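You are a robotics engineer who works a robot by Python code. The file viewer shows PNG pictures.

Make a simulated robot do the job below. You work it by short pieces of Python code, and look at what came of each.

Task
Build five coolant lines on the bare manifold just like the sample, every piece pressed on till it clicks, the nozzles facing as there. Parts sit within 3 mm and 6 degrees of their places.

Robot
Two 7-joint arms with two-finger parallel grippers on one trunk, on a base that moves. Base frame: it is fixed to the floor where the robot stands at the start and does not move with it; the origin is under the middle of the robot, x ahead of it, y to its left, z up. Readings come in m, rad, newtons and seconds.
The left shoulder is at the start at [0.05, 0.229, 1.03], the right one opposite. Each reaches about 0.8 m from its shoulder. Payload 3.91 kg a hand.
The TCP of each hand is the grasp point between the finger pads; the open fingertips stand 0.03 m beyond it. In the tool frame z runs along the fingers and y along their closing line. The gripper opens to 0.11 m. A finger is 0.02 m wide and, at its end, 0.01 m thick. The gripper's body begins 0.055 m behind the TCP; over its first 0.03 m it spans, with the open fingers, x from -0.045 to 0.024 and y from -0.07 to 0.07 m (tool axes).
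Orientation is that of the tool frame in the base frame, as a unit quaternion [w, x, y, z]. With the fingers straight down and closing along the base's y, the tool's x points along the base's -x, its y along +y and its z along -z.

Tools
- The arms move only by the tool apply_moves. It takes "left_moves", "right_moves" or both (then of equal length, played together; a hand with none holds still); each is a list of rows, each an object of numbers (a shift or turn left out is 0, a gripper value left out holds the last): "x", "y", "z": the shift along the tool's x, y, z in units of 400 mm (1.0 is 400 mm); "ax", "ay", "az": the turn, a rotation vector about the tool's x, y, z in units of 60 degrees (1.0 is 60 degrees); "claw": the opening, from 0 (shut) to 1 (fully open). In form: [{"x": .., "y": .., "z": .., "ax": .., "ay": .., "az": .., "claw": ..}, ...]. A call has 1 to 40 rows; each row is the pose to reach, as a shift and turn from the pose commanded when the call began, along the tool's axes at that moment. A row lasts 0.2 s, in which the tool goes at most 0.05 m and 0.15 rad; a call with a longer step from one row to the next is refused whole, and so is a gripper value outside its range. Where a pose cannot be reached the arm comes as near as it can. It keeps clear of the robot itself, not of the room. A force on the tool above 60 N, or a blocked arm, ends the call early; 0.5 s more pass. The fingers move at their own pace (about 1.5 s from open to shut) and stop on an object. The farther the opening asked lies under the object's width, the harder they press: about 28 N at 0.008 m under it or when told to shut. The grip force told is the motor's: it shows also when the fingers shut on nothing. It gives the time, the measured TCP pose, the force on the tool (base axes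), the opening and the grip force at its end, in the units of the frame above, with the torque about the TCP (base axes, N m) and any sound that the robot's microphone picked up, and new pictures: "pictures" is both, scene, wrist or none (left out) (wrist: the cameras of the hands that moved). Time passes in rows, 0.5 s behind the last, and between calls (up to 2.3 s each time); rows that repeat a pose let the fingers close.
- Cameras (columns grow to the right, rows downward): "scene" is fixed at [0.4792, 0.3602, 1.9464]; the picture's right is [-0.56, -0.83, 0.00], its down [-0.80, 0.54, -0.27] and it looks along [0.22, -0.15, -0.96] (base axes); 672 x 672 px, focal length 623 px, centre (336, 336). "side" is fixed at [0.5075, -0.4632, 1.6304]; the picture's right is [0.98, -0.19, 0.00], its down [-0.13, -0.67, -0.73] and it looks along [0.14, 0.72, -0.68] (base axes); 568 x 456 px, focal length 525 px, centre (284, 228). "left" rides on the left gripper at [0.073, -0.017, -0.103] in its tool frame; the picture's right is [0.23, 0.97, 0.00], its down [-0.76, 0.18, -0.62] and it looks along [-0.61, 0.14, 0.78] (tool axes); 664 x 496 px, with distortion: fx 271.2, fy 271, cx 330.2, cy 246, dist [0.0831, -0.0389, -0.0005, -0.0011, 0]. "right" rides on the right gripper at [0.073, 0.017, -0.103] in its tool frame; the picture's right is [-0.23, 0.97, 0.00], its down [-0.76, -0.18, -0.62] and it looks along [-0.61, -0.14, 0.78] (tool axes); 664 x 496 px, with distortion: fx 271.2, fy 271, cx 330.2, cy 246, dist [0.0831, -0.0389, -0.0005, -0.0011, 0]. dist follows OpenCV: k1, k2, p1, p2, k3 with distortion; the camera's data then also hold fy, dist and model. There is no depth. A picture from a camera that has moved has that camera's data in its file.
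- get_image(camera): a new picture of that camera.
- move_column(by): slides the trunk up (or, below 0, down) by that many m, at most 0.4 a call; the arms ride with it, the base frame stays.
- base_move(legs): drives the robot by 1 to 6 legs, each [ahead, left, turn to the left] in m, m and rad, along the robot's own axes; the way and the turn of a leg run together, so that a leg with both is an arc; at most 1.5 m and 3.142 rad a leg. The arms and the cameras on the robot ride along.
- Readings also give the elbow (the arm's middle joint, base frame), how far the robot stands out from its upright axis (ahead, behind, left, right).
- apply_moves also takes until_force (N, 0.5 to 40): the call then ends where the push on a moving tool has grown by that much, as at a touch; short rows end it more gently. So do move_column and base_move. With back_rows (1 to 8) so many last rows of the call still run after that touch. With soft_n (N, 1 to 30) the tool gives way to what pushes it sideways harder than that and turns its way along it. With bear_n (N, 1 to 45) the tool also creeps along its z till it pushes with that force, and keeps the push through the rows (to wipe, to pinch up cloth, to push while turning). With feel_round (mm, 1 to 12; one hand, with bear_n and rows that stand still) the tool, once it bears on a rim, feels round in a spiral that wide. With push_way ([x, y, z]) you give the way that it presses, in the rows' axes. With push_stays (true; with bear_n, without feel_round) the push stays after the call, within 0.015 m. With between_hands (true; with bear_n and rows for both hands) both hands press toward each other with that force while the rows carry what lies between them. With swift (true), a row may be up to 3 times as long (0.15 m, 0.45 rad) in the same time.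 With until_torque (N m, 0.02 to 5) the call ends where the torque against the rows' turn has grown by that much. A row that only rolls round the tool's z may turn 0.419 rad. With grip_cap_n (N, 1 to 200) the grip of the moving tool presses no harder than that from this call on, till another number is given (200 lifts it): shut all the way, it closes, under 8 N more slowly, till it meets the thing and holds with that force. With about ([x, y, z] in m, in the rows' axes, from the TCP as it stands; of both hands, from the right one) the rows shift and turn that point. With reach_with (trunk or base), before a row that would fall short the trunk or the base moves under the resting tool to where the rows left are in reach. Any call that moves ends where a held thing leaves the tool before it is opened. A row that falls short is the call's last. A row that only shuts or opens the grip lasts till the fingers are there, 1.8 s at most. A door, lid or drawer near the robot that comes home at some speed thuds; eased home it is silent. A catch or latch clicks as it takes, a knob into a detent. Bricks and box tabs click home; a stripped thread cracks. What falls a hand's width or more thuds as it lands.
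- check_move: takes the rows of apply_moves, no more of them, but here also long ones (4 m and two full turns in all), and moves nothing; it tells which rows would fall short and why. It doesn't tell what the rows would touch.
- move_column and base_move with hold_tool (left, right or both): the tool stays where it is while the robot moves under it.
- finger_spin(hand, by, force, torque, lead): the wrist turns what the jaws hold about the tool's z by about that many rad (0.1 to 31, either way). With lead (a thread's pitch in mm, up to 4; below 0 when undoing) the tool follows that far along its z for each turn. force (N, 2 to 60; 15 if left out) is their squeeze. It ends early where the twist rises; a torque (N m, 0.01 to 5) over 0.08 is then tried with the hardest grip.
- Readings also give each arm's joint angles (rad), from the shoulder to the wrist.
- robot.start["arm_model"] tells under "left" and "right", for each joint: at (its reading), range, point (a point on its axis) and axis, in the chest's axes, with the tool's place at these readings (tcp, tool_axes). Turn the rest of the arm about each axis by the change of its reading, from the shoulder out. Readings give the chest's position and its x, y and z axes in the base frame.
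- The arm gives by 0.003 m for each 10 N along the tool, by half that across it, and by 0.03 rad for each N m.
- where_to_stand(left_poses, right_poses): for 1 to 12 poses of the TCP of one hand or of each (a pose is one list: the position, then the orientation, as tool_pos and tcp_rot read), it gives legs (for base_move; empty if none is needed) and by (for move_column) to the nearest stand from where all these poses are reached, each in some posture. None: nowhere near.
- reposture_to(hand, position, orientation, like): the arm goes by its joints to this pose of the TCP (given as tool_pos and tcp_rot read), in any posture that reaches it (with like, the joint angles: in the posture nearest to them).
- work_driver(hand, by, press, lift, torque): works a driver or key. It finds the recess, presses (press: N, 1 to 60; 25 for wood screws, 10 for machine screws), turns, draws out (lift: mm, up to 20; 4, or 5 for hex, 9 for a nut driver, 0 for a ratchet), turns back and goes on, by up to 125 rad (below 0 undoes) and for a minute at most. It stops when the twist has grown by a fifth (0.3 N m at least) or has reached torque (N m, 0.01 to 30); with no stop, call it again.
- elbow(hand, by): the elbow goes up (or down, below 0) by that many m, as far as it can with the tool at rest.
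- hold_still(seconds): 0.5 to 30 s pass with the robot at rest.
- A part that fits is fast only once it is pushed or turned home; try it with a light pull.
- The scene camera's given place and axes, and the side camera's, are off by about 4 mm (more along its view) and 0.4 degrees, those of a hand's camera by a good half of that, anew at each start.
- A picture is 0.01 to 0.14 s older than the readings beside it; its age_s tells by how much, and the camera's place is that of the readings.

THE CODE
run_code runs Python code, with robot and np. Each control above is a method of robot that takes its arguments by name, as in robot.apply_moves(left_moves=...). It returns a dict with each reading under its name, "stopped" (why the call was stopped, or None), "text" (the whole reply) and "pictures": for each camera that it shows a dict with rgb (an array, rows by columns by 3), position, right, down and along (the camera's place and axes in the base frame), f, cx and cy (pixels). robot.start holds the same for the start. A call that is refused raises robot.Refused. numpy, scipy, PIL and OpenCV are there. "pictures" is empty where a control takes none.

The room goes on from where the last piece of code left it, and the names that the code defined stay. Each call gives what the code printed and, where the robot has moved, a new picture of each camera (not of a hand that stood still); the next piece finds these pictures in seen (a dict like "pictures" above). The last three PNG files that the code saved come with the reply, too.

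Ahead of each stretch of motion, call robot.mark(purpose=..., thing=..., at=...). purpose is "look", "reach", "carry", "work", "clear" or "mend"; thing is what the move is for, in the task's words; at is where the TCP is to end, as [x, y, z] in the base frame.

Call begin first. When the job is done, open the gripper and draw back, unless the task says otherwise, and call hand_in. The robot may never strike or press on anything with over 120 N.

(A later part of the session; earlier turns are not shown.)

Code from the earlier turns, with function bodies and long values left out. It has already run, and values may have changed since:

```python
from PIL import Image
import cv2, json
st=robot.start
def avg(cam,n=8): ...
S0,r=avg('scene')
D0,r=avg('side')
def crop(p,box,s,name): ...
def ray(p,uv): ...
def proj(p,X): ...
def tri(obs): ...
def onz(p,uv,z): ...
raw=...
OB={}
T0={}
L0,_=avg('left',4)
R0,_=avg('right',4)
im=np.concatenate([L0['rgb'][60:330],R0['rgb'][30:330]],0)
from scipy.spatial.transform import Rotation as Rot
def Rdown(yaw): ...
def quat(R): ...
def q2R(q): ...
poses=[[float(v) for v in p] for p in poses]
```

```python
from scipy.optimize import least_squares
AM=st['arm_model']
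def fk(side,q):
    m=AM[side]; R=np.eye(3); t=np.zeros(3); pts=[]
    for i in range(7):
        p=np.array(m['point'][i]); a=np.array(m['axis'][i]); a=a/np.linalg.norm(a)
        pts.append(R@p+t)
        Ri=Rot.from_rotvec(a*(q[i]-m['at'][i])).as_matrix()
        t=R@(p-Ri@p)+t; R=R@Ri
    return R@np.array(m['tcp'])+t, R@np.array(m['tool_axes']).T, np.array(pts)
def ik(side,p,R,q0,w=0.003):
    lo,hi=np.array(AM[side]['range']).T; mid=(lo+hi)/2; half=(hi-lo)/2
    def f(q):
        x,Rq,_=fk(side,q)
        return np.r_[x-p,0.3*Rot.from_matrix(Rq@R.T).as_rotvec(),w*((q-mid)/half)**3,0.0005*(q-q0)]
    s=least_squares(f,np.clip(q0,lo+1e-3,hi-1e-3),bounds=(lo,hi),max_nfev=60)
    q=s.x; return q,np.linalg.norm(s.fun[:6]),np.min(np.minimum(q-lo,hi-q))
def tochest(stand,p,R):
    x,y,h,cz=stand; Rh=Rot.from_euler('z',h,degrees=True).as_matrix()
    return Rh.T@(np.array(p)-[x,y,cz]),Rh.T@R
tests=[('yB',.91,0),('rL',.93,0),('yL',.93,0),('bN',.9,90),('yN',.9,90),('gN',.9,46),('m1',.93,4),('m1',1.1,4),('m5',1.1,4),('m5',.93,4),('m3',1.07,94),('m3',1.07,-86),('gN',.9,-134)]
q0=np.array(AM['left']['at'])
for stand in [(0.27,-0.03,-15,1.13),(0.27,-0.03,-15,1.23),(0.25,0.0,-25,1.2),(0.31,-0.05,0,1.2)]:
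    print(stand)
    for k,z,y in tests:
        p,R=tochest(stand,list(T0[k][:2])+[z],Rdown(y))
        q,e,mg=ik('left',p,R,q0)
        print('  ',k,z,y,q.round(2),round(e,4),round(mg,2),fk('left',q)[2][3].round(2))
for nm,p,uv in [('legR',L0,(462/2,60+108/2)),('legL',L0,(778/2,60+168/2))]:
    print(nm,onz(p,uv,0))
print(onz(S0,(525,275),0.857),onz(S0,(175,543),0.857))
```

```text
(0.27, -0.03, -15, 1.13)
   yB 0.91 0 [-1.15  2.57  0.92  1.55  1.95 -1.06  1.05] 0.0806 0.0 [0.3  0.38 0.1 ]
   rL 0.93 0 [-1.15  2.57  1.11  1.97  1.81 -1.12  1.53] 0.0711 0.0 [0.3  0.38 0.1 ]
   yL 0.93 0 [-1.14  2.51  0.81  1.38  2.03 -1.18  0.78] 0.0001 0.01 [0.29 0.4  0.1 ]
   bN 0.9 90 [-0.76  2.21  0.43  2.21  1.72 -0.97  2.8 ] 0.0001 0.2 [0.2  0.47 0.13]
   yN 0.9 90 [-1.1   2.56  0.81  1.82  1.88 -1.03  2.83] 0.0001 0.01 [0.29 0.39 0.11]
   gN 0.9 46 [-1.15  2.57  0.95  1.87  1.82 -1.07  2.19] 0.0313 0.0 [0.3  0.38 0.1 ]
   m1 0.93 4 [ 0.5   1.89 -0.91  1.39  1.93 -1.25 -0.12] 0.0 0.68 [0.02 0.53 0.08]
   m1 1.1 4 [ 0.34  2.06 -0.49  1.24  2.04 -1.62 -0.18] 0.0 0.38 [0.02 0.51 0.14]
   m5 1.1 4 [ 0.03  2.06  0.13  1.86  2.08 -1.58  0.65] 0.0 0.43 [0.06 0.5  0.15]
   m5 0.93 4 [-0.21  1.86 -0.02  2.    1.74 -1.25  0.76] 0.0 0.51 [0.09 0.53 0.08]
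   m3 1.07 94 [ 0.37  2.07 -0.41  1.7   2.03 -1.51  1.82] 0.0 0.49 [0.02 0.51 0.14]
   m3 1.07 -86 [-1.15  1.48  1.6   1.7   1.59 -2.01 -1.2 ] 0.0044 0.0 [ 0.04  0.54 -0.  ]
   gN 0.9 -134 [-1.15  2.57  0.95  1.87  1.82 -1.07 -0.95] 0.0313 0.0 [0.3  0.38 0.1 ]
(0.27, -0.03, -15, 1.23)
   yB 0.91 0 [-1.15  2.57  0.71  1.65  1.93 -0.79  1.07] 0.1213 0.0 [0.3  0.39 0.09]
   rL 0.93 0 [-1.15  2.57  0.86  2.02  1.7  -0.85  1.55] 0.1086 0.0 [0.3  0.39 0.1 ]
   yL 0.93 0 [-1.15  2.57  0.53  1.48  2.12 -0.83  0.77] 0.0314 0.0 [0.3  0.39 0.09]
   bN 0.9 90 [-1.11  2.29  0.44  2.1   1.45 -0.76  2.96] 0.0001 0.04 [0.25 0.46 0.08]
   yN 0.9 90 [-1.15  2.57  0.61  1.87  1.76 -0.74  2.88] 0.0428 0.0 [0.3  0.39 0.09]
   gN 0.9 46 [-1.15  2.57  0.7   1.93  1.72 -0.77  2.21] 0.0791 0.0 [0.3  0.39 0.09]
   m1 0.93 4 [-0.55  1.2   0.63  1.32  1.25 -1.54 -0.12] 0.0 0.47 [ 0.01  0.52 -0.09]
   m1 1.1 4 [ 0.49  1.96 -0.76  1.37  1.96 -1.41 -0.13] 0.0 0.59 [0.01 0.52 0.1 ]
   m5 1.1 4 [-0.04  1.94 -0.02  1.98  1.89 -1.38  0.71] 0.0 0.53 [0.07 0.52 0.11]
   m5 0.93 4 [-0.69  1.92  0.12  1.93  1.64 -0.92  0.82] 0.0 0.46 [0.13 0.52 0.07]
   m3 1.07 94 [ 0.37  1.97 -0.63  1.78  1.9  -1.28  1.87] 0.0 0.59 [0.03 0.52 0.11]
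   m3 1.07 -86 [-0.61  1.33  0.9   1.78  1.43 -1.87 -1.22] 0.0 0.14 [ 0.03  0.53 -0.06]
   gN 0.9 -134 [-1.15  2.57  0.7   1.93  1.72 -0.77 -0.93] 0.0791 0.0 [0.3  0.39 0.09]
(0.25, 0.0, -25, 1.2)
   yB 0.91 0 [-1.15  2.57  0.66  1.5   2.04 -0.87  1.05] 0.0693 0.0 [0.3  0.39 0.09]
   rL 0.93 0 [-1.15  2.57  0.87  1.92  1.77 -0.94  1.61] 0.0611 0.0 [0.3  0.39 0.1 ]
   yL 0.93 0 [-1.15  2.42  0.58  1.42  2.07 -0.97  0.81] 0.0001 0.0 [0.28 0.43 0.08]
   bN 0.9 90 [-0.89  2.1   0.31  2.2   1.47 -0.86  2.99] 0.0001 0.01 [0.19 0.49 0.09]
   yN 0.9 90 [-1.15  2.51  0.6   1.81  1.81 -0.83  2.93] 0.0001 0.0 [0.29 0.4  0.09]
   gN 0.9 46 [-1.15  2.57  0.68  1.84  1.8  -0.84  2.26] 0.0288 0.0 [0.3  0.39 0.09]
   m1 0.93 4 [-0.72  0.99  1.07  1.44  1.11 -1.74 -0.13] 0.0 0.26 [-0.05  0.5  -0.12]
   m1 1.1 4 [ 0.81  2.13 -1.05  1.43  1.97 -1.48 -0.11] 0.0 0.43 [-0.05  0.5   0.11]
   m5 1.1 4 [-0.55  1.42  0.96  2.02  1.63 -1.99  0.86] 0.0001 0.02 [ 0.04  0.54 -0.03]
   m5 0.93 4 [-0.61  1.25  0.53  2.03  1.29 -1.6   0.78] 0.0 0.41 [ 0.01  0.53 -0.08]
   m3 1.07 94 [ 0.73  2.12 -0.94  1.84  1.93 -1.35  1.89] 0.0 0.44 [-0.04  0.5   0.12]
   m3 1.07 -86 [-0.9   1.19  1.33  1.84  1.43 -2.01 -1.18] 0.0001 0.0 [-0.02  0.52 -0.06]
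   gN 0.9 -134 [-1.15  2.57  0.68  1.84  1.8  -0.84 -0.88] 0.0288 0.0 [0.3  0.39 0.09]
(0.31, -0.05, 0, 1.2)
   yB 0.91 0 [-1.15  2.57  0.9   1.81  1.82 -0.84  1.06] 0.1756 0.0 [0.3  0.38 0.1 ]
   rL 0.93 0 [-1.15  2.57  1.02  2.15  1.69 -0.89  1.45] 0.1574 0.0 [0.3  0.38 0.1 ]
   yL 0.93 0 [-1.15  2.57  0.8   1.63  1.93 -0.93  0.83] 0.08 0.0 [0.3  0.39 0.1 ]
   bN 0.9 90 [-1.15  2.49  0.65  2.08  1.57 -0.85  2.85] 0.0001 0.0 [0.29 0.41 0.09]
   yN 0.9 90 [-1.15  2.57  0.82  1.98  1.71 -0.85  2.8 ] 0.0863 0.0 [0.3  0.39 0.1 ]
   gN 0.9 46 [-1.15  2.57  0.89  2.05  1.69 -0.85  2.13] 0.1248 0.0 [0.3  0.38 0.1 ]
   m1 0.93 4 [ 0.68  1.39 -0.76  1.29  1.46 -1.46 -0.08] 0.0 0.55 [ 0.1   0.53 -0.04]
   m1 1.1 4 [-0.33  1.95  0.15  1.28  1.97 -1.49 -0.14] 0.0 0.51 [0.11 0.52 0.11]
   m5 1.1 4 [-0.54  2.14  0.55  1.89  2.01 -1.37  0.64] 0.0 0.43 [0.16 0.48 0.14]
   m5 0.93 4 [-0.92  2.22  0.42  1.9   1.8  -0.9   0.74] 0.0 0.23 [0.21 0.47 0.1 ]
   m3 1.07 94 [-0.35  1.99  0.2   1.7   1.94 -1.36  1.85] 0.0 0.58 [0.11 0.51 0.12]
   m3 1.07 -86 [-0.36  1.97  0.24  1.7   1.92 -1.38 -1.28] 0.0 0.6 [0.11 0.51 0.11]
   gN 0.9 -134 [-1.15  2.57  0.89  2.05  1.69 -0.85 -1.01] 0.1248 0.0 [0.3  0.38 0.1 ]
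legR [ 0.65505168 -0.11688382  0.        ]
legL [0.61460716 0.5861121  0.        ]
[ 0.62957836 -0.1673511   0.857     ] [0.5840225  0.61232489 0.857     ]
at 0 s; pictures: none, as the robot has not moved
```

```python
q0=np.array(AM['right']['at'])
tests=[('yB',.91,0),('yB',1.0,0),('rL',.93,0),('yL',.93,0),('oN',.9,0),('bN',.9,90),('yN',.9,90),('gN',.9,46),('m1',.93,4),('m1',1.1,4),('m5',1.1,4),('m5',.93,4),('m3',1.07,94)]
for stand in [(0.29,0.42,20,1.13),(0.29,0.42,20,1.2),(0.28,0.39,28,1.15),(0.29,0.47,15,1.15)]:
    print(stand)
    for k,z,y in tests:
        p,R=tochest(stand,list(T0[k][:2])+[z],Rdown(y))
        q,e,mg=ik('right',p,R,q0)
        print('  ',k,z,y,q.round(2),round(e,4),round(mg,2),fk('right',q)[2][3].round(2))
im=S0['rgb'].copy()
for r_ in (0.15,0.2,0.25,0.3):
    for a in np.arange(0,6.28,0.05):
        u,v=proj(S0,[r_*np.cos(a),r_*np.sin(a),0.2])[0]
        cv2.circle(im,(int(u),int(v)),0,(255,0,0),-1)
crop(im,(420,400,672,672),4,'a.png')
```

```text
(0.29, 0.42, 20, 1.13)
   yB 0.91 0 [ 1.43  1.49 -1.51  1.25 -1.57  1.48 -3.  ] 0.0109 0.0 [ 0.1  -0.54 -0.01]
   yB 1.0 0 [ 2.05  1.47 -1.92  1.24 -1.58  1.7  -3.  ] 0.0123 0.0 [ 0.1  -0.54  0.02]
   rL 0.93 0 [ 1.45  2.04 -1.54  1.78 -1.57  1.49 -3.  ] 0.0228 0.0 [-0.07 -0.52  0.01]
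   yL 0.93 0 [ 1.53  1.37 -1.55  1.53 -1.58  1.55 -2.63] 0.0 0.37 [ 0.13 -0.53 -0.  ]
   oN 0.9 0 [ 1.46  1.33 -1.56  1.6  -1.6   1.47 -2.52] 0.0 0.48 [ 0.14 -0.52 -0.01]
   bN 0.9 90 [ 2.2   1.29 -2.57  2.51 -1.91  1.37 -3.  ] 0.1122 0.0 [ 0.14 -0.52  0.04]
   yN 0.9 90 [ 2.06  1.36 -2.57  2.31 -2.14  1.38 -3.  ] 0.2107 0.0 [ 0.12 -0.53  0.02]
   gN 0.9 46 [-0.6   2.57 -0.89  1.79 -2.86 -0.58 -1.69] 0.0001 0.0 [ 0.2  -0.41  0.2 ]
   m1 0.93 4 [ 1.73  0.31 -1.79  1.68 -1.44  1.39 -1.52] 0.0 0.62 [ 0.35 -0.31  0.04]
   m1 1.1 4 [ 2.11  0.29 -1.76  1.55 -1.05  1.56 -1.65] 0.0 0.44 [ 0.31 -0.3   0.15]
   m5 1.1 4 [ 2.19  1.11 -1.74  2.04 -1.15  1.79 -1.91] 0.0 0.22 [ 0.18 -0.5   0.09]
   m5 0.93 4 [ 1.63  1.2  -1.67  2.19 -1.58  1.52 -1.87] 0.0 0.33 [ 0.18 -0.51  0.01]
   m3 1.07 94 [ 1.54  0.63 -1.09  1.98 -1.41  2.01 -3.  ] 0.0253 0.0 [ 0.31 -0.4   0.  ]
(0.29, 0.42, 20, 1.2)
   yB 0.91 0 [ 1.05  1.44 -1.29  1.21 -1.57  1.31 -3.  ] 0.013 0.0 [ 0.1  -0.53 -0.03]
   yB 1.0 0 [ 1.57  1.49 -1.61  1.26 -1.57  1.53 -3.  ] 0.0108 0.0 [ 0.1  -0.54 -0.  ]
   rL 0.93 0 [ 1.33  1.99 -1.69  1.74 -1.57  1.21 -3.  ] 0.0201 0.0 [-0.05 -0.52  0.02]
   yL 0.93 0 [ 1.31  1.34 -1.51  1.5  -1.62  1.38 -2.64] 0.0 0.37 [ 0.14 -0.53 -0.02]
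   oN 0.9 0 [ 1.26  1.28 -1.53  1.54 -1.65  1.31 -2.52] 0.0 0.48 [ 0.15 -0.52 -0.03]
   bN 0.9 90 [ 1.9   1.29 -2.57  2.39 -2.17  1.19 -3.  ] 0.0962 0.0 [ 0.15 -0.52  0.02]
   yN 0.9 90 [ 1.73  1.4  -2.57  2.11 -2.46  1.02 -3.  ] 0.1841 0.0 [ 0.12 -0.53 -0.01]
   gN 0.9 46 [-0.83  2.48 -0.78  1.73 -2.63 -0.47 -1.87] 0.0001 0.09 [ 0.23 -0.43  0.15]
   m1 0.93 4 [ 1.55  0.31 -1.79  1.65 -1.61  1.34 -1.51] 0.0 0.66 [ 0.35 -0.3  -0.01]
   m1 1.1 4 [ 1.96  0.31 -1.77  1.64 -1.2   1.47 -1.58] 0.0 0.53 [ 0.33 -0.3   0.11]
   m5 1.1 4 [ 1.98  1.17 -1.72  2.14 -1.31  1.68 -1.89] 0.0 0.33 [ 0.18 -0.51  0.05]
   m5 0.93 4 [ 1.38  1.18 -1.64  2.15 -1.77  1.41 -1.87] 0.0 0.36 [ 0.18 -0.51 -0.03]
   m3 1.07 94 [ 1.4   0.66 -1.16  2.06 -1.57  1.92 -3.  ] 0.0297 0.0 [ 0.3  -0.41 -0.04]
(0.28, 0.39, 28, 1.15)
   yB 0.91 0 [ 1.3   1.66 -1.49  1.31 -1.5   1.39 -3.  ] 0.0005 0.0 [ 0.04 -0.54  0.  ]
   yB 1.0 0 [ 0.93  1.69 -0.89  1.32 -1.51  1.62 -3.  ] 0.0002 0.0 [ 0.04 -0.54  0.02]
   rL 0.93 0 [ 1.45  2.22 -1.63  1.83 -1.57  1.41 -3.  ] 0.0163 0.0 [-0.12 -0.49  0.02]
   yL 0.93 0 [ 1.26  1.53 -1.35  1.62 -1.59  1.49 -2.57] 0.0 0.43 [ 0.08 -0.54 -0.01]
   oN 0.9 0 [ 1.25  1.48 -1.41  1.68 -1.62  1.41 -2.46] 0.0 0.55 [ 0.1  -0.54 -0.01]
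   bN 0.9 90 [ 2.13  1.46 -2.57  2.51 -1.99  1.42 -3.  ] 0.1022 0.0 [ 0.1  -0.54  0.01]
   yN 0.9 90 [-0.57  2.57 -0.87  1.96 -2.86 -0.42 -2.33] 0.0002 0.0 [ 0.2  -0.41  0.21]
   gN 0.9 46 [-0.62  2.52 -1.03  1.86 -2.6  -0.53 -1.91] 0.0001 0.04 [ 0.2  -0.42  0.19]
   m1 0.93 4 [ 1.67  0.42 -1.79  1.69 -1.5   1.38 -1.46] 0.0 0.62 [ 0.34 -0.34  0.02]
   m1 1.1 4 [ 2.07  0.39 -1.79  1.59 -1.11  1.55 -1.57] 0.0 0.46 [ 0.31 -0.33  0.14]
   m5 1.1 4 [ 2.13  1.24 -1.7   2.12 -1.2   1.81 -1.81] 0.0 0.19 [ 0.15 -0.52  0.06]
   m5 0.93 4 [ 1.49  1.31 -1.59  2.23 -1.65  1.5  -1.8 ] 0.0 0.28 [ 0.15 -0.52 -0.01]
   m3 1.07 94 [ 1.46  0.74 -1.05  2.01 -1.46  2.01 -3.  ] 0.012 0.0 [ 0.29 -0.43 -0.02]
(0.29, 0.47, 15, 1.15)
   yB 0.91 0 [ 1.55  1.38 -1.72  1.17 -1.57  1.39 -3.  ] 0.0395 0.0 [ 0.13 -0.53 -0.  ]
   yB 1.0 0 [ 1.92  1.38 -1.88  1.19 -1.57  1.6  -3.  ] 0.0412 0.0 [ 0.13 -0.53  0.02]
   rL 0.93 0 [ 1.25  1.89 -1.47  1.66 -1.57  1.36 -3.  ] 0.0465 0.0 [-0.02 -0.53  0.03]
   yL 0.93 0 [ 1.51  1.27 -1.59  1.37 -1.57  1.49 -2.78] 0.0 0.22 [ 0.16 -0.52 -0.01]
   oN 0.9 0 [ 1.44  1.24 -1.58  1.46 -1.6   1.43 -2.66] 0.0 0.34 [ 0.17 -0.52 -0.02]
   bN 0.9 90 [ 2.07  1.23 -2.57  2.45 -2.05  1.3  -3.  ] 0.1359 0.0 [ 0.16 -0.52  0.04]
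   yN 0.9 90 [ 1.89  1.32 -2.57  2.16 -2.34  1.17 -3.  ] 0.2269 0.0 [ 0.14 -0.53  0.01]
   gN 0.9 46 [-0.78  2.54 -0.81  1.6  -2.75 -0.66 -1.8 ] 0.0001 0.02 [ 0.23 -0.42  0.17]
   m1 0.93 4 [ 1.68  0.36 -1.79  1.75 -1.5   1.37 -1.57] 0.0 0.64 [ 0.35 -0.32  0.03]
   m1 1.1 4 [ 2.08  0.34 -1.76  1.65 -1.1   1.53 -1.69] 0.0 0.47 [ 0.31 -0.31  0.14]
   m5 1.1 4 [ 2.12  1.15 -1.74  2.03 -1.22  1.77 -2.05] 0.0 0.23 [ 0.18 -0.5   0.07]
   m5 0.93 4 [ 1.55  1.22 -1.65  2.14 -1.63  1.49 -2.03] 0.0 0.37 [ 0.18 -0.51 -0.  ]
   m3 1.07 94 [ 1.48  0.66 -1.08  2.07 -1.44  2.01 -3.  ] 0.0467 0.0 [ 0.31 -0.4  -0.01]
at 0 s; pictures: a.png
```

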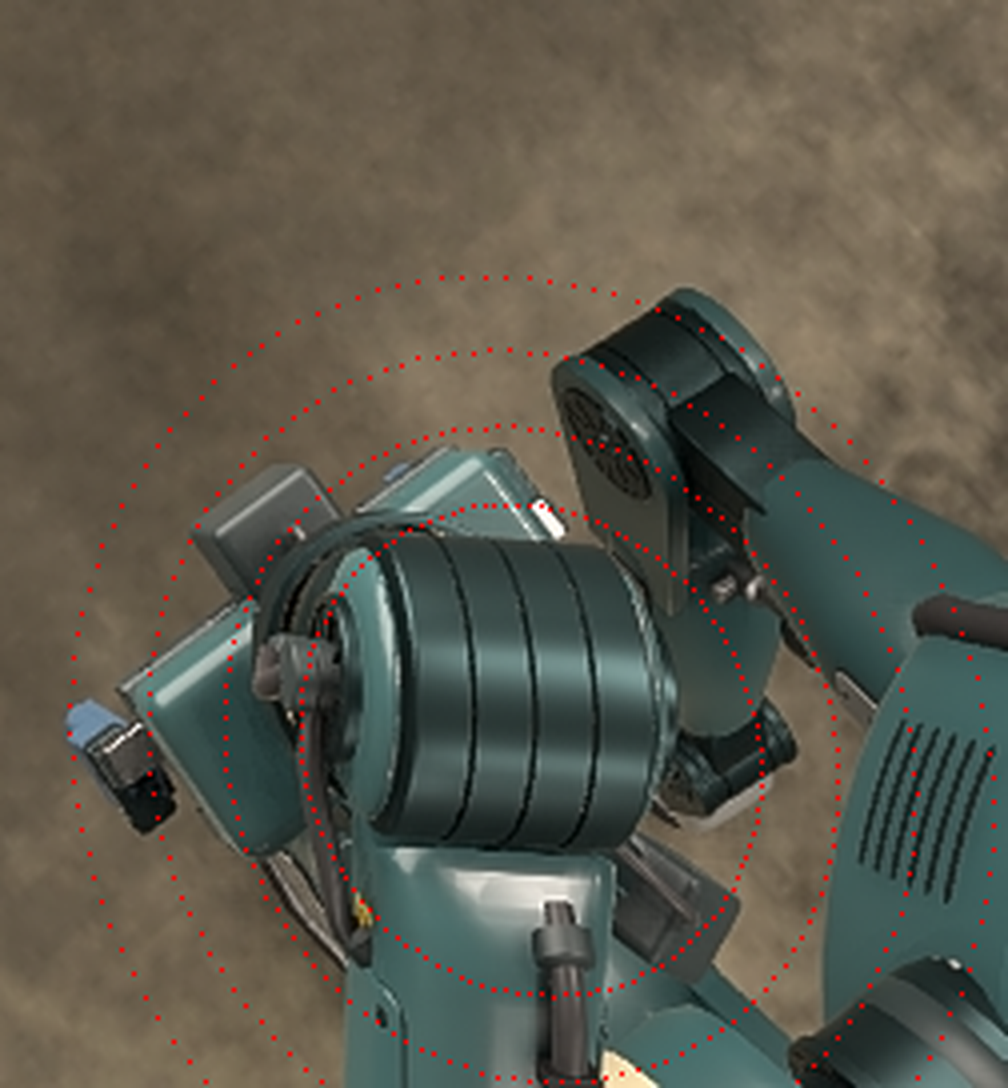

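```python
th=np.radians(18); M=np.array([[np.sin(th),-(1-np.cos(th))],[1-np.cos(th),np.sin(th)]])/th
a,l=np.linalg.solve(M,[0.257,0.367])
robot.mark(purpose="reach",thing="parts board and bare manifold",at=[0.674,0.353,1.31])
r=robot.move_column(by=0.15); print(r['text'])
r=robot.base_move(legs=[[float(a),float(l),float(th)]]); print(r['text'])
last=r
```

```text
clock: 2.4
left_tool_pos: [0.3384, 0.2426, 1.3264]
left_tcp_rot: [-0.001, -0.001, 1.0, -0.001]
left_wrist_force: [0.5, -1.0, -0.5]
left_moment: [0.03, 0.01, -0.02]
left_grip_width: 0.1101
left_grip_force: 0.1
left_joint angles: [-0.161, 2.482, 0.763, 1.648, 2.541, -1.815, 0.656]
left_elbow: [0.1058, 0.406, 1.4279]
right_tool_pos: [0.3916, -0.1429, 1.3108]
right_tcp_rot: [0.0, 0.0, 1.0, -0.001]
right_wrist_force: [0.2, 0.1, 0.4]
right_moment: [0.01, -0.02, -0.01]
right_grip_width: 0.1103
right_grip_force: 0.1
right_joint angles: [2.293, 0.545, -1.525, 1.487, -0.942, 2.009, -2.042]
right_elbow: [0.2552, -0.3731, 1.3613]
trunk travel left (down, up): [-0.4, 0.103]
robot x, y, heading: [0.0008, 0.0015, -0.003]
stands out: [0.437, 0.295, 0.483, 0.436]
chest position: [0.0011, -0.0011, 1.1804]
chest axes: [[1.0, 0.0, 0.0], [0.0, 1.0, 0.0], [0.0, 0.0, 1.0]]
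clock: 6.1
left_tool_pos: [0.4965, 0.6993, 1.3282]
left_tcp_rot: [0.0, -0.159, 0.987, 0.001]
left_wrist_force: [-0.9, 0.4, 0.5]
left_moment: [0.01, -0.01, 0.0]
left_grip_width: 0.1101
left_grip_force: 0.0
left_joint angles: [-0.161, 2.484, 0.763, 1.646, 2.543, -1.817, 0.656]
left_elbow: [0.2215, 0.7815, 1.4259]
right_tool_pos: [0.6667, 0.3518, 1.3111]
right_tcp_rot: [0.0, -0.16, 0.987, 0.0]
right_wrist_force: [0.4, 0.4, 0.0]
right_moment: [0.0, 0.03, -0.02]
right_grip_width: 0.1103
right_grip_force: 0.0
right_joint angles: [2.295, 0.545, -1.525, 1.484, -0.942, 2.009, -2.042]
right_elbow: [0.6101, 0.0918, 1.3617]
trunk travel left (down, up): [-0.4, 0.103]
robot x, y, heading: [0.2479, 0.359, 0.321]
stands out: [0.437, 0.295, 0.483, 0.436]
chest position: [0.2514, 0.3647, 1.1809]
chest axes: [[0.9495, 0.3138, -0.0003], [-0.3138, 0.9495, 0.0], [0.0003, 0.0001, 1.0]]
at 6 s; pictures: scene, right, left, side
```

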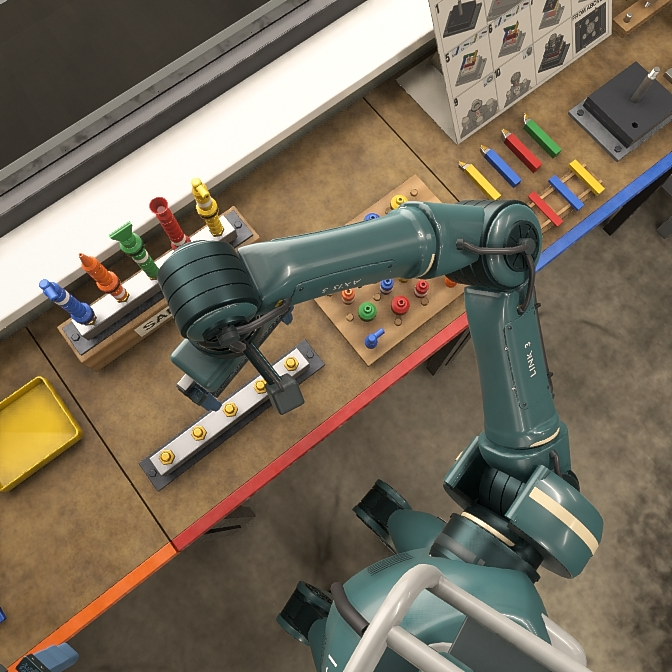

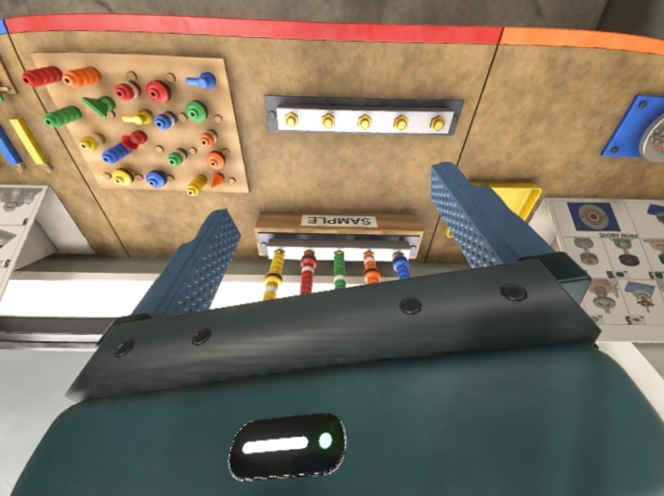

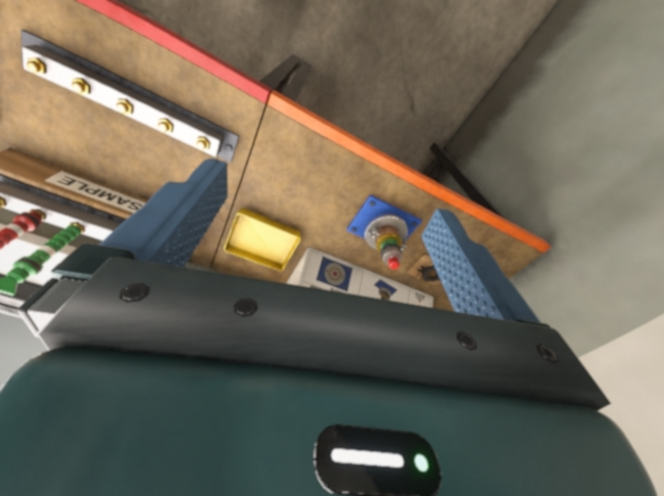

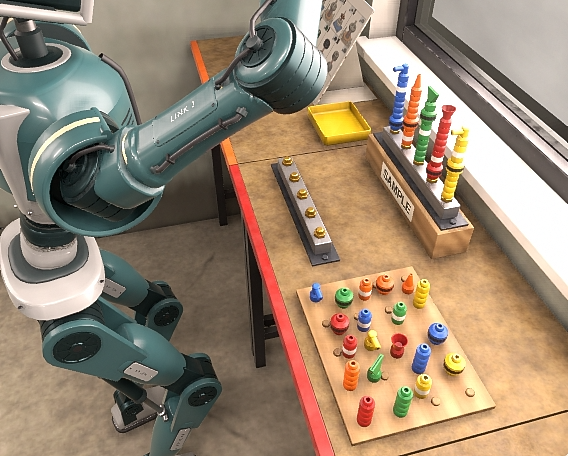

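```python
H0,_=avg('right',4)
print({k:v for k,v in H0.items() if k not in('rgb','ims')})
def camtool(p,pos,R):
    return R.T@(np.array(p['position'])-pos), R.T@np.array([p['right'],p['down'],p['along']]).T
pos=np.array(last['right_tool_pos']);R=q2R(last['right_tcp_rot'])
print(camtool(H0,pos,R)); print(camtool(R0,np.array(st['right_tool_pos']),q2R(st['right_tcp_rot'])))
def overlay(p,pts,box,s,name,lines=()):
    im=Image.fromarray(p['rgb']).crop(box); im=np.array(im.resize((int(im.width*s),int(im.height*s)),Image.LANCZOS))
    for X in pts:
        u,v=(proj(p,X)[0]-box[:2])*s
        cv2.drawMarker(im,(int(u),int(v)),(255,0,255),cv2.MARKER_CROSS,9,1)
    for Ls in lines:
        uv=(proj(p,Ls)-box[:2])*s
        cv2.polylines(im,[np.round((uv-.5)*16).astype(np.int32)],False,(0,255,255),1,cv2.LINE_AA,4)
    if name: Image.fromarray(im).save(name)
    return im
overlay(H0,T0.values(),(10,40,260,210),5,'a.png')
overlay(H0,T0.values(),(245,85,475,305),5,'b.png')
crop(H0,(410,145,610,305),6,'c.png')
```

```text
{'position': array([0.5901, 0.3457, 1.4137]), 'right': array([-9.01e-02,  9.96e-01, -1.00e-04]), 'down': array([0.7786, 0.0705, 0.6236]), 'along': array([ 0.6211,  0.0561, -0.7818]), 'f': 271.2, 'cx': 330.2, 'cy': 246.0, 'fy': 271.0, 'dist': array([ 0.0831, -0.0389, -0.0005, -0.0011,  0.    ]), 'model': 'radial', 'age_s': 0.037}
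(array([ 0.07460424,  0.01841133, -0.1026    ]), array([[-2.29163510e-01, -7.60998334e-01, -6.07015050e-01],
       [ 9.73456777e-01, -1.79080277e-01, -1.42986533e-01],
       [ 1.00000000e-04, -6.23600000e-01,  7.81800000e-01]]))
(array([ 0.0749    ,  0.01709497, -0.10253439]), array([[-0.2272    , -0.762     , -0.6064    ],
       [ 0.97379905, -0.17864524, -0.14033492],
       [-0.0014476 , -0.62244395,  0.78268223]]))
at 6 s; pictures: a.png, b.png, c.png
```

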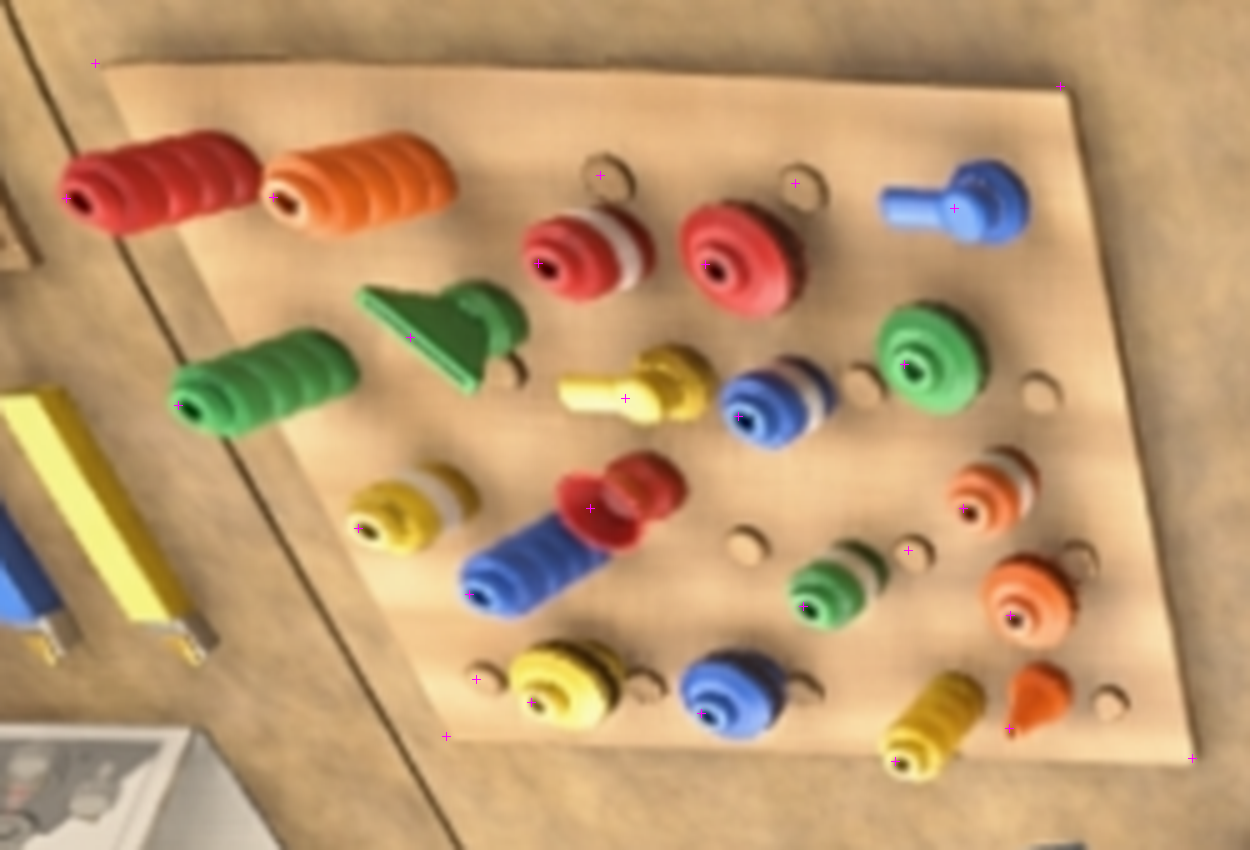

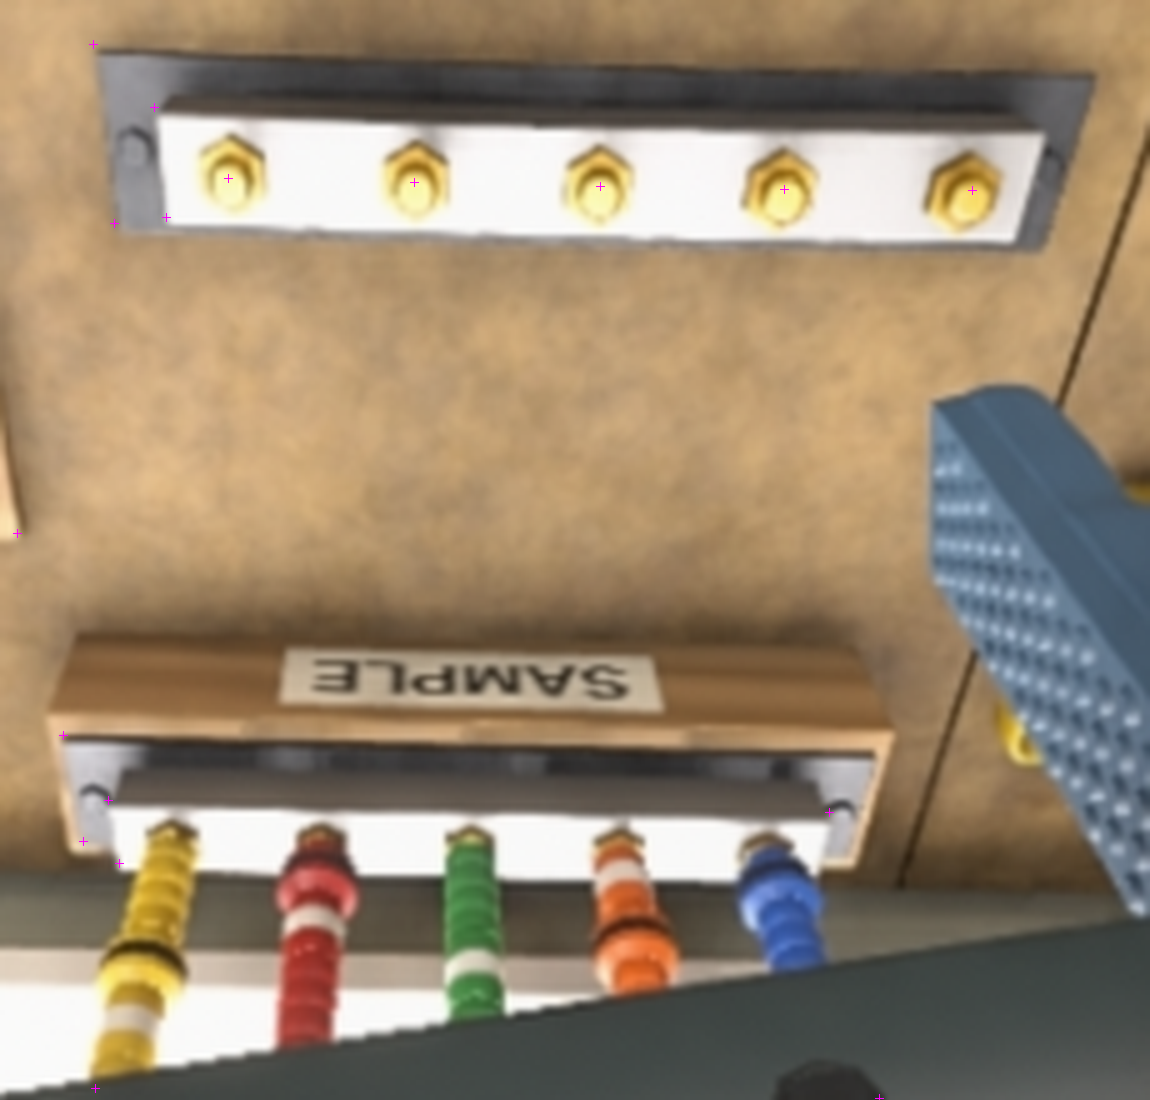

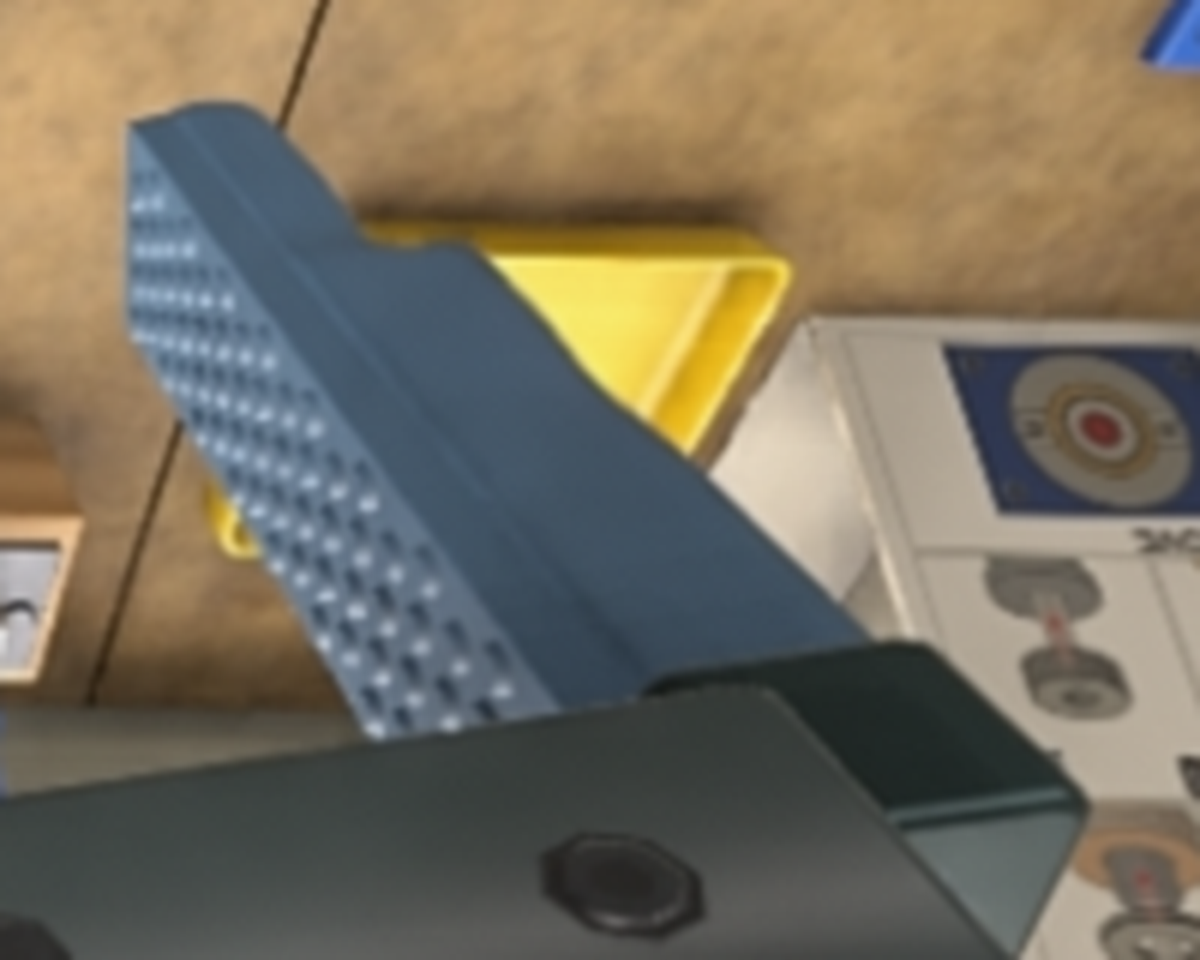

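```python
def orth(M):
    U,_,V=np.linalg.svd(M); return U@V
Rct=orth(camtool(H0,pos,R)[1]+camtool(R0,np.array(st['right_tool_pos']),q2R(st['right_tcp_rot']))[1])
print(Rct.T)
CT=dict(position=np.array([0.073,0.017,-0.103]),right=Rct[:,0],down=Rct[:,1],along=Rct[:,2],f=271.2,fy=271.,cx=330.2,cy=246.,dist=H0['dist'],rgb=H0['rgb'])
def onx(p,uv,x):
    o,d=ray(p,uv);return o+d*(x-o[0])/d[0]
for uv in [(131,122),(225,102),(270,125),(360,235),(475,248),(590,385),(700,465),(868,640),(555,708),(925,645),(1088,805)]:
    print(uv,(onx(CT,np.array(uv)/6+(410,145),0.01)*1000).round(1))
def finger_lines(w):
    Ls=[]
    for s in(1,-1):
        y=s*w/2
        Ls.append(np.array([[.01,y,-.04],[.01,y,-.005],[.01,y,.03],[-.01,y,.03],[-.01,y,-.005],[-.01,y,-.04]]))
    return Ls
a=overlay(CT,[],(410,145,510,265),7,None,finger_lines(.11)); b=overlay(CT,[],(160,195,260,315),7,None,finger_lines(.11))
Image.fromarray(np.concatenate([b,a],1)).save('a.png')
```

```text
[[-2.28170328e-01  9.73621008e-01 -6.58310881e-04]
 [-7.61486643e-01 -1.78877397e-01 -6.23009606e-01]
 [-6.06692998e-01 -1.41651011e-01  7.82213908e-01]]
(131, 122) [10.  53.4 26.9]
(225, 102) [10.  60.5 26.6]
(270, 125) [10.  62.1 21. ]
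(360, 235) [10.  61.5  2.1]
(475, 248) [10.  66.9 -2.5]
(590, 385) [ 10.   65.8 -19.5]
(700, 465) [ 10.   67.  -28.3]
(868, 640) [ 10.   66.6 -42.8]
(555, 708) [ 10.   52.8 -44.1]
(925, 645) [ 10.   68.4 -43.7]
(1088, 805) [ 10.   68.3 -53.9]
at 6 s; pictures: a.png
```

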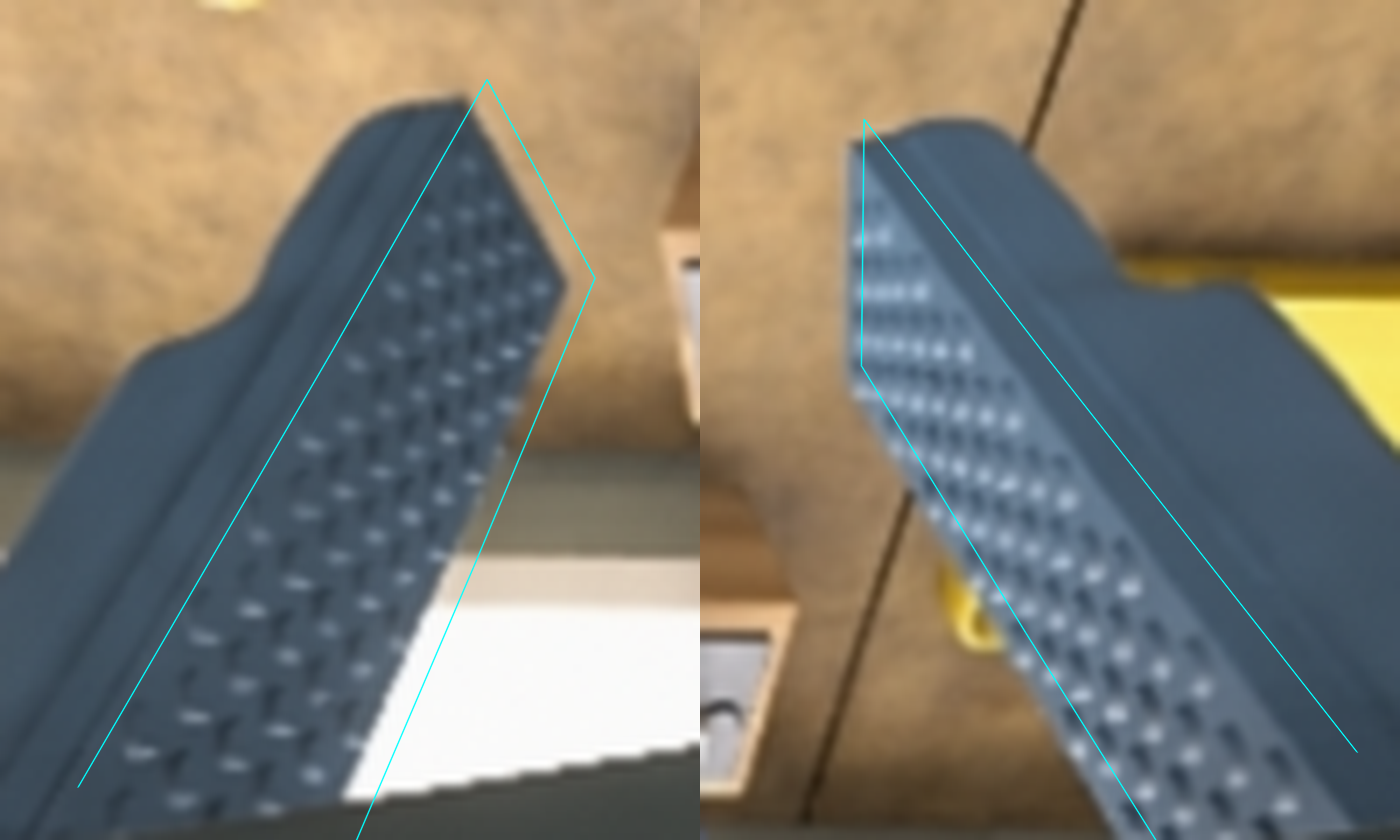

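```python
ORDER=['bB','oW','gL','rB','yL','bL','oB','gW','rW','yB','bW','oL','gB','rL','yW','bN','oN','gN','rN','yN']
PORT={'b':'m1','o':'m2','g':'m3','r':'m4','y':'m5'}
def foot(k,PP):
    c=PP[k][:2]
    if k[1]=='B': return [(c,.0165)]
    if k in('bN','yN'): return [(c,.0115)]+[(c+np.array([0,-1])*d,.005) for d in(.012,.018,.024)]
    if k=='gN': return [(c,.0115)]+[(c+np.array([.695,.719])*d,.004) for d in(-.016,.016)]
    if k=='rN': return [(c,.0145)]
    return [(c,.012)]
def clearance(k,yaw,w,left,PP,th=.015):
    R=Rdown(yaw)[:2,:2]; best=1
    for j in left:
        if j==k: continue
        for c,r_ in foot(j,PP):
            x,y=R.T@(c-PP[k][:2]); y=abs(y)
            dx=max(abs(x)-.011,0); dy=max(w/2-y,y-w/2-th,0)
            best=min(best,np.hypot(dx,dy)-r_)
    return best
yaws=np.arange(-180,-19,10)
print('   ',' '.join('%4d'%y for y in yaws))
for i,k in enumerate(ORDER):
    w=.044 if k[1]=='B' else .036
    print(k,' ',' '.join('%4.0f'%(1000*clearance(k,y,w,ORDER[i:],T0)) for y in yaws))
```

```text
-180 -170 -160 -150 -140 -130 -120 -110 -100  -90  -80  -70  -60  -50  -40  -30  -20
bB      9    8    7    9   14   19   22   23   25   25   24   21   20   22   16   11    8
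oW     15   18   14   11    8    3   -2   -7  -10   -9   -9   -9  -10   -6   -1    4    8
gL     21   23   24   22   22   20   16   13    9    5    3    4    5    4    3    6   10
rB      0    0   -1    1    6    4   -2   -6   -5   -4   -5   -5    1    6    5    6    1
yL     -8   -7   -8   -9   -5    0    5    9   12   12   11   12   13   10    6    2   -3
bL     -3   -5   -6   -4   -4   -5   -5   -1    5    4    4    7    8    2   -2   -2   -1
oB     22   21   17   13    7    1   -4   -4   -3   -4   -4   -0    6   12   16   20   21
gW     22   24   27   32   30   25   21   19   19   20   20   18   19   22   22   23   24
rW     14   13   14   11    7    4    2   -1   -4   -3   -3   -3   -4   -1    4   10   14
yB     43   47   44   41   39   40   35   29   25   22   21   23   22   21   22   26   31
bW     -4   -4   -6   -3    3    8   12   15   19   23   20   16   13    9    4   -1   -5
oL     18   17   13   10    6    2   -3   -4   -4   -4   -4   -2   -3    1    6   11   16
gB     24   19   13    7    3    2    4    3    2    4    3    3    8   14   19   24   28
rL     26   28   33   38   43   47   50   50   47   43   37   32   28   26   25   27   27
yW     30   31   30   30   30   31   32   30   30   32   35   40   45   43   38   33   31
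bN     94   93   94   95   93   93   94   96  100  104  110  115  118  114  109  104   99
oN     99  101  104  109  114  119  123  119  114  110  106  102  100   99   99  100   99
gN     -1    3    9   14   17   21   24   27   22   17   15   13    8    3   -2   -0    0
rN     16   11    6    0   -2   -1   -0   -1   -2    0   -1   -2    2    7   12   16   20
yN   1000 1000 1000 1000 1000 1000 1000 1000 1000 1000 1000 1000 1000 1000 1000 1000 1000
at 6 s; pictures: none, as the robot has not moved
```

```python
def yaw_of(R): return np.degrees(np.arctan2(-R[1,0],-R[0,0]))
def unwrap_yaw(y): return (y+260)%360-260      # keep in (-260,100)
class G: pass
g=G(); g.p=np.array(last['right_tool_pos']); g.R=Rdown(yaw_of(q2R(last['right_tcp_rot']))); g.w=0.11; g.log=[]; g.views=[]
def mkrows(poses):
    rows=[]
    for p,R,w in poses:
        d=g.R.T@(np.array(p)-g.p)/0.4; a=Rot.from_matrix(g.R.T@R).as_rotvec()/np.radians(60)
        row=dict(x=float(d[0]),y=float(d[1]),z=float(d[2]),ax=float(a[0]),ay=float(a[1]),az=float(a[2]))
        if w is not None: row['claw']=float(np.clip(w/0.11,0,1))
        rows.append(row)
    return rows
def dense(wps,rad):
    wps=[np.array(w,float) for w in wps]; pts=[wps[0]]
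    for i in range(1,len(wps)-1):
        a,b,c=wps[i-1:i+2]; rr=rad[i-1] if np.ndim(rad) else rad
        ra,rc=(rr,rr) if np.ndim(rr)==0 else rr
        la=np.linalg.norm(a-b);lc=np.linalg.norm(c-b)
        p0=b+(a-b)/la*min(ra,la*(.5 if i>1 else 1)); p1=b+(c-b)/lc*min(rc,lc*(.5 if i<len(wps)-2 else 1))
        for t in np.linspace(0,1,30): pts.append((1-t)**2*p0+2*t*(1-t)*b+t*t*p1)
    pts.append(wps[-1]); pts=np.array(pts)
    s=np.r_[0,np.cumsum(np.linalg.norm(np.diff(pts,axis=0),axis=1)+1e-9)]
    ss=np.linspace(0,s[-1],400)
    return np.stack([np.interp(ss,s,pts[:,i]) for i in range(3)],1),ss
def plan(wps,yaw,w=None,rad=0.05,turn=(0,0),vmax=0.042,acc=0.014,wfrom=0.0):
    # turn: path length (m) at start and end in which the hand does not turn
    pts,ss=dense([g.p]+list(wps),rad); L=ss[-1]
    y0=unwrap_yaw(yaw_of(g.R)); tilt0=Rot.from_matrix(g.R@Rdown(y0).T).as_rotvec()
    u=np.clip((ss-turn[0])/max(L-turn[0]-turn[1],1e-6),0,1); u=.5*u+.5*u*u*(3-2*u)
    ys=y0+(yaw-y0)*u
    ds=ss[1]; v=np.minimum(vmax,0.135*ds/np.maximum(np.abs(np.gradient(np.radians(ys))),1e-9))
    v=np.minimum(v,np.sqrt(2*acc*(np.minimum(ss,L-ss)+ds/2)))
    for i in range(1,400): v[i]=min(v[i],np.sqrt(v[i-1]**2+2*acc*ds))
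    for i in range(398,-1,-1): v[i]=min(v[i],np.sqrt(v[i+1]**2+2*acc*ds))
    t=np.r_[0,np.cumsum(ds/(.5*(v[1:]+v[:-1])))]; n=max(1,int(np.ceil(t[-1])))
    out=[]
    for tt in np.linspace(0,t[-1],n+1)[1:]:
        s=np.interp(tt,t,ss); p=np.array([np.interp(s,ss,pts[:,i]) for i in range(3)])
        Rr=Rot.from_rotvec(tilt0*(1-np.interp(s,ss,u))).as_matrix()@Rdown(np.interp(s,ss,ys))
        out.append((p,Rr,w if s>=wfrom else None))
    return out
def brief(r):
    pos=np.array(r['right_tool_pos']);R=q2R(r['right_tcp_rot'])
    print('t',r['clock'],'pos',pos,'err',((pos-g.p)*1000).round(1),'roterr',np.degrees(Rot.from_matrix(R@g.R.T).as_rotvec()).round(2),'yaw %.1f'%yaw_of(R),
      '\n  F',r['right_wrist_force'],'M',r['right_moment'],'w',r['right_grip_width'],r['right_grip_force'],'q',r['right_joint angles'],'elb',r['right_elbow'],'chest',r['chest position'],'stopped',r['stopped'])
    known=('clock','left_','right_','trunk','robot x','stands','chest')
    for ln in r['text'].split('\n'):
        if not ln.startswith(known): print('  >>',ln)
def run(poses,track=True,**kw):
    r=robot.apply_moves(right_moves=mkrows(poses),**kw)
    if track and not r['stopped']: g.p=np.array(poses[-1][0]);g.R=poses[-1][1]
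    for _,_,w in poses:
        if w is not None: g.w=w
    g.last=r; g.log.append((g.p.copy(),g.R.copy(),r)); brief(r); return r
def snap(name,n=3):
    p,_=avg('right',n); p.pop('ims'); p.update(name=name,cmd_p=g.p.copy(),cmd_R=g.R.copy(),tp=np.array(g.last['right_tool_pos']),tR=q2R(g.last['right_tcp_rot']),w=g.last['right_grip_width'])
    g.views.append(p); return p
g.last=last; V0=snap('start')
tgt=np.array([0.8675,0.0205,0.975])
ps=plan([tgt+(0,0,.07),tgt],-86,w=0.046,rad=0.06,turn=(0,0.03))
print(len(ps)); c=robot.check_move(right_moves=mkrows(ps)); print(c['text'])
```

```text
18
every row is in reach
at 6 s; pictures: scene, side
```

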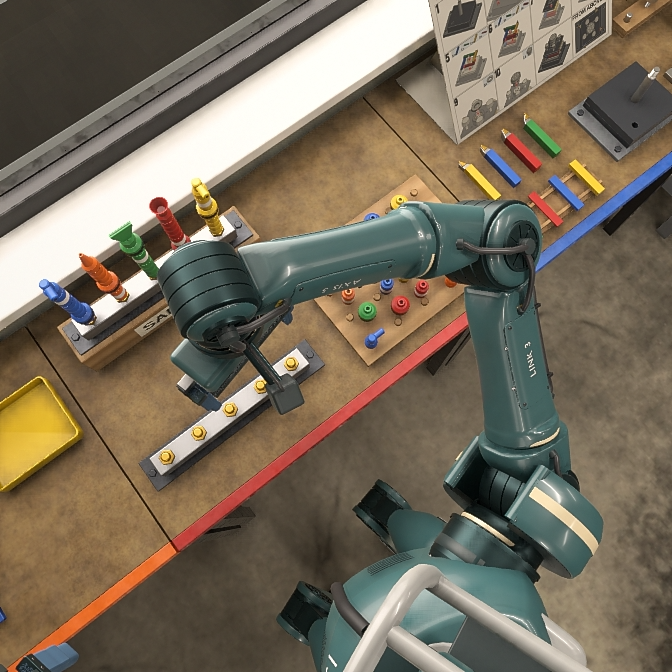

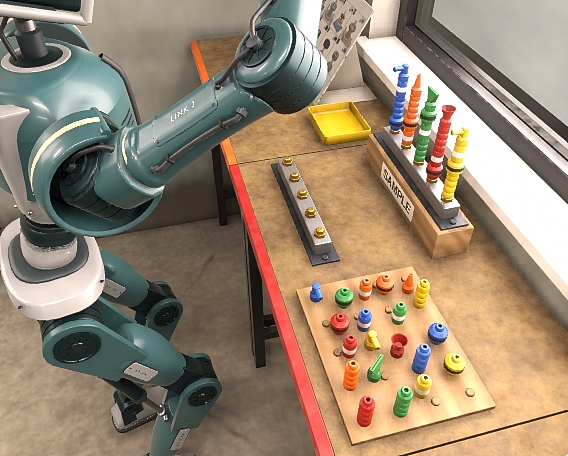

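```python
robot.mark(purpose="reach",thing="blue bulb piece",at=[0.8675,0.0205,0.902])
r=run(ps); V=snap('bB_hover')
print(camtool(V,V['tp'],V['tR'])[0],camtool(V,g.p,g.R)[0])
overlay(V,T0.values(),(0,0,664,340),2,'a.png')
```

```text
t 10.0 pos [0.8659 0.0208 0.9747] err [-1.6  0.3 -0.3] roterr [ 0.    0.   -0.19] yaw -86.2 
  F [-0.4, -0.9, 0.9] M [0.01, 0.01, 0.03] w 0.0466 0.0 q [1.93, 1.166, -2.157, 1.255, -1.356, 1.379, -1.292] elb [0.5827, -0.0602, 1.2187] chest [0.2514, 0.3648, 1.1804] stopped None
  >> right joints allow a turn about the tool's z of: [4.363, -1.571]
[ 0.0734182   0.01721681 -0.1022    ] [ 0.07377164  0.01588474 -0.1019    ]
at 10 s; pictures: scene, right, side, a.png
```

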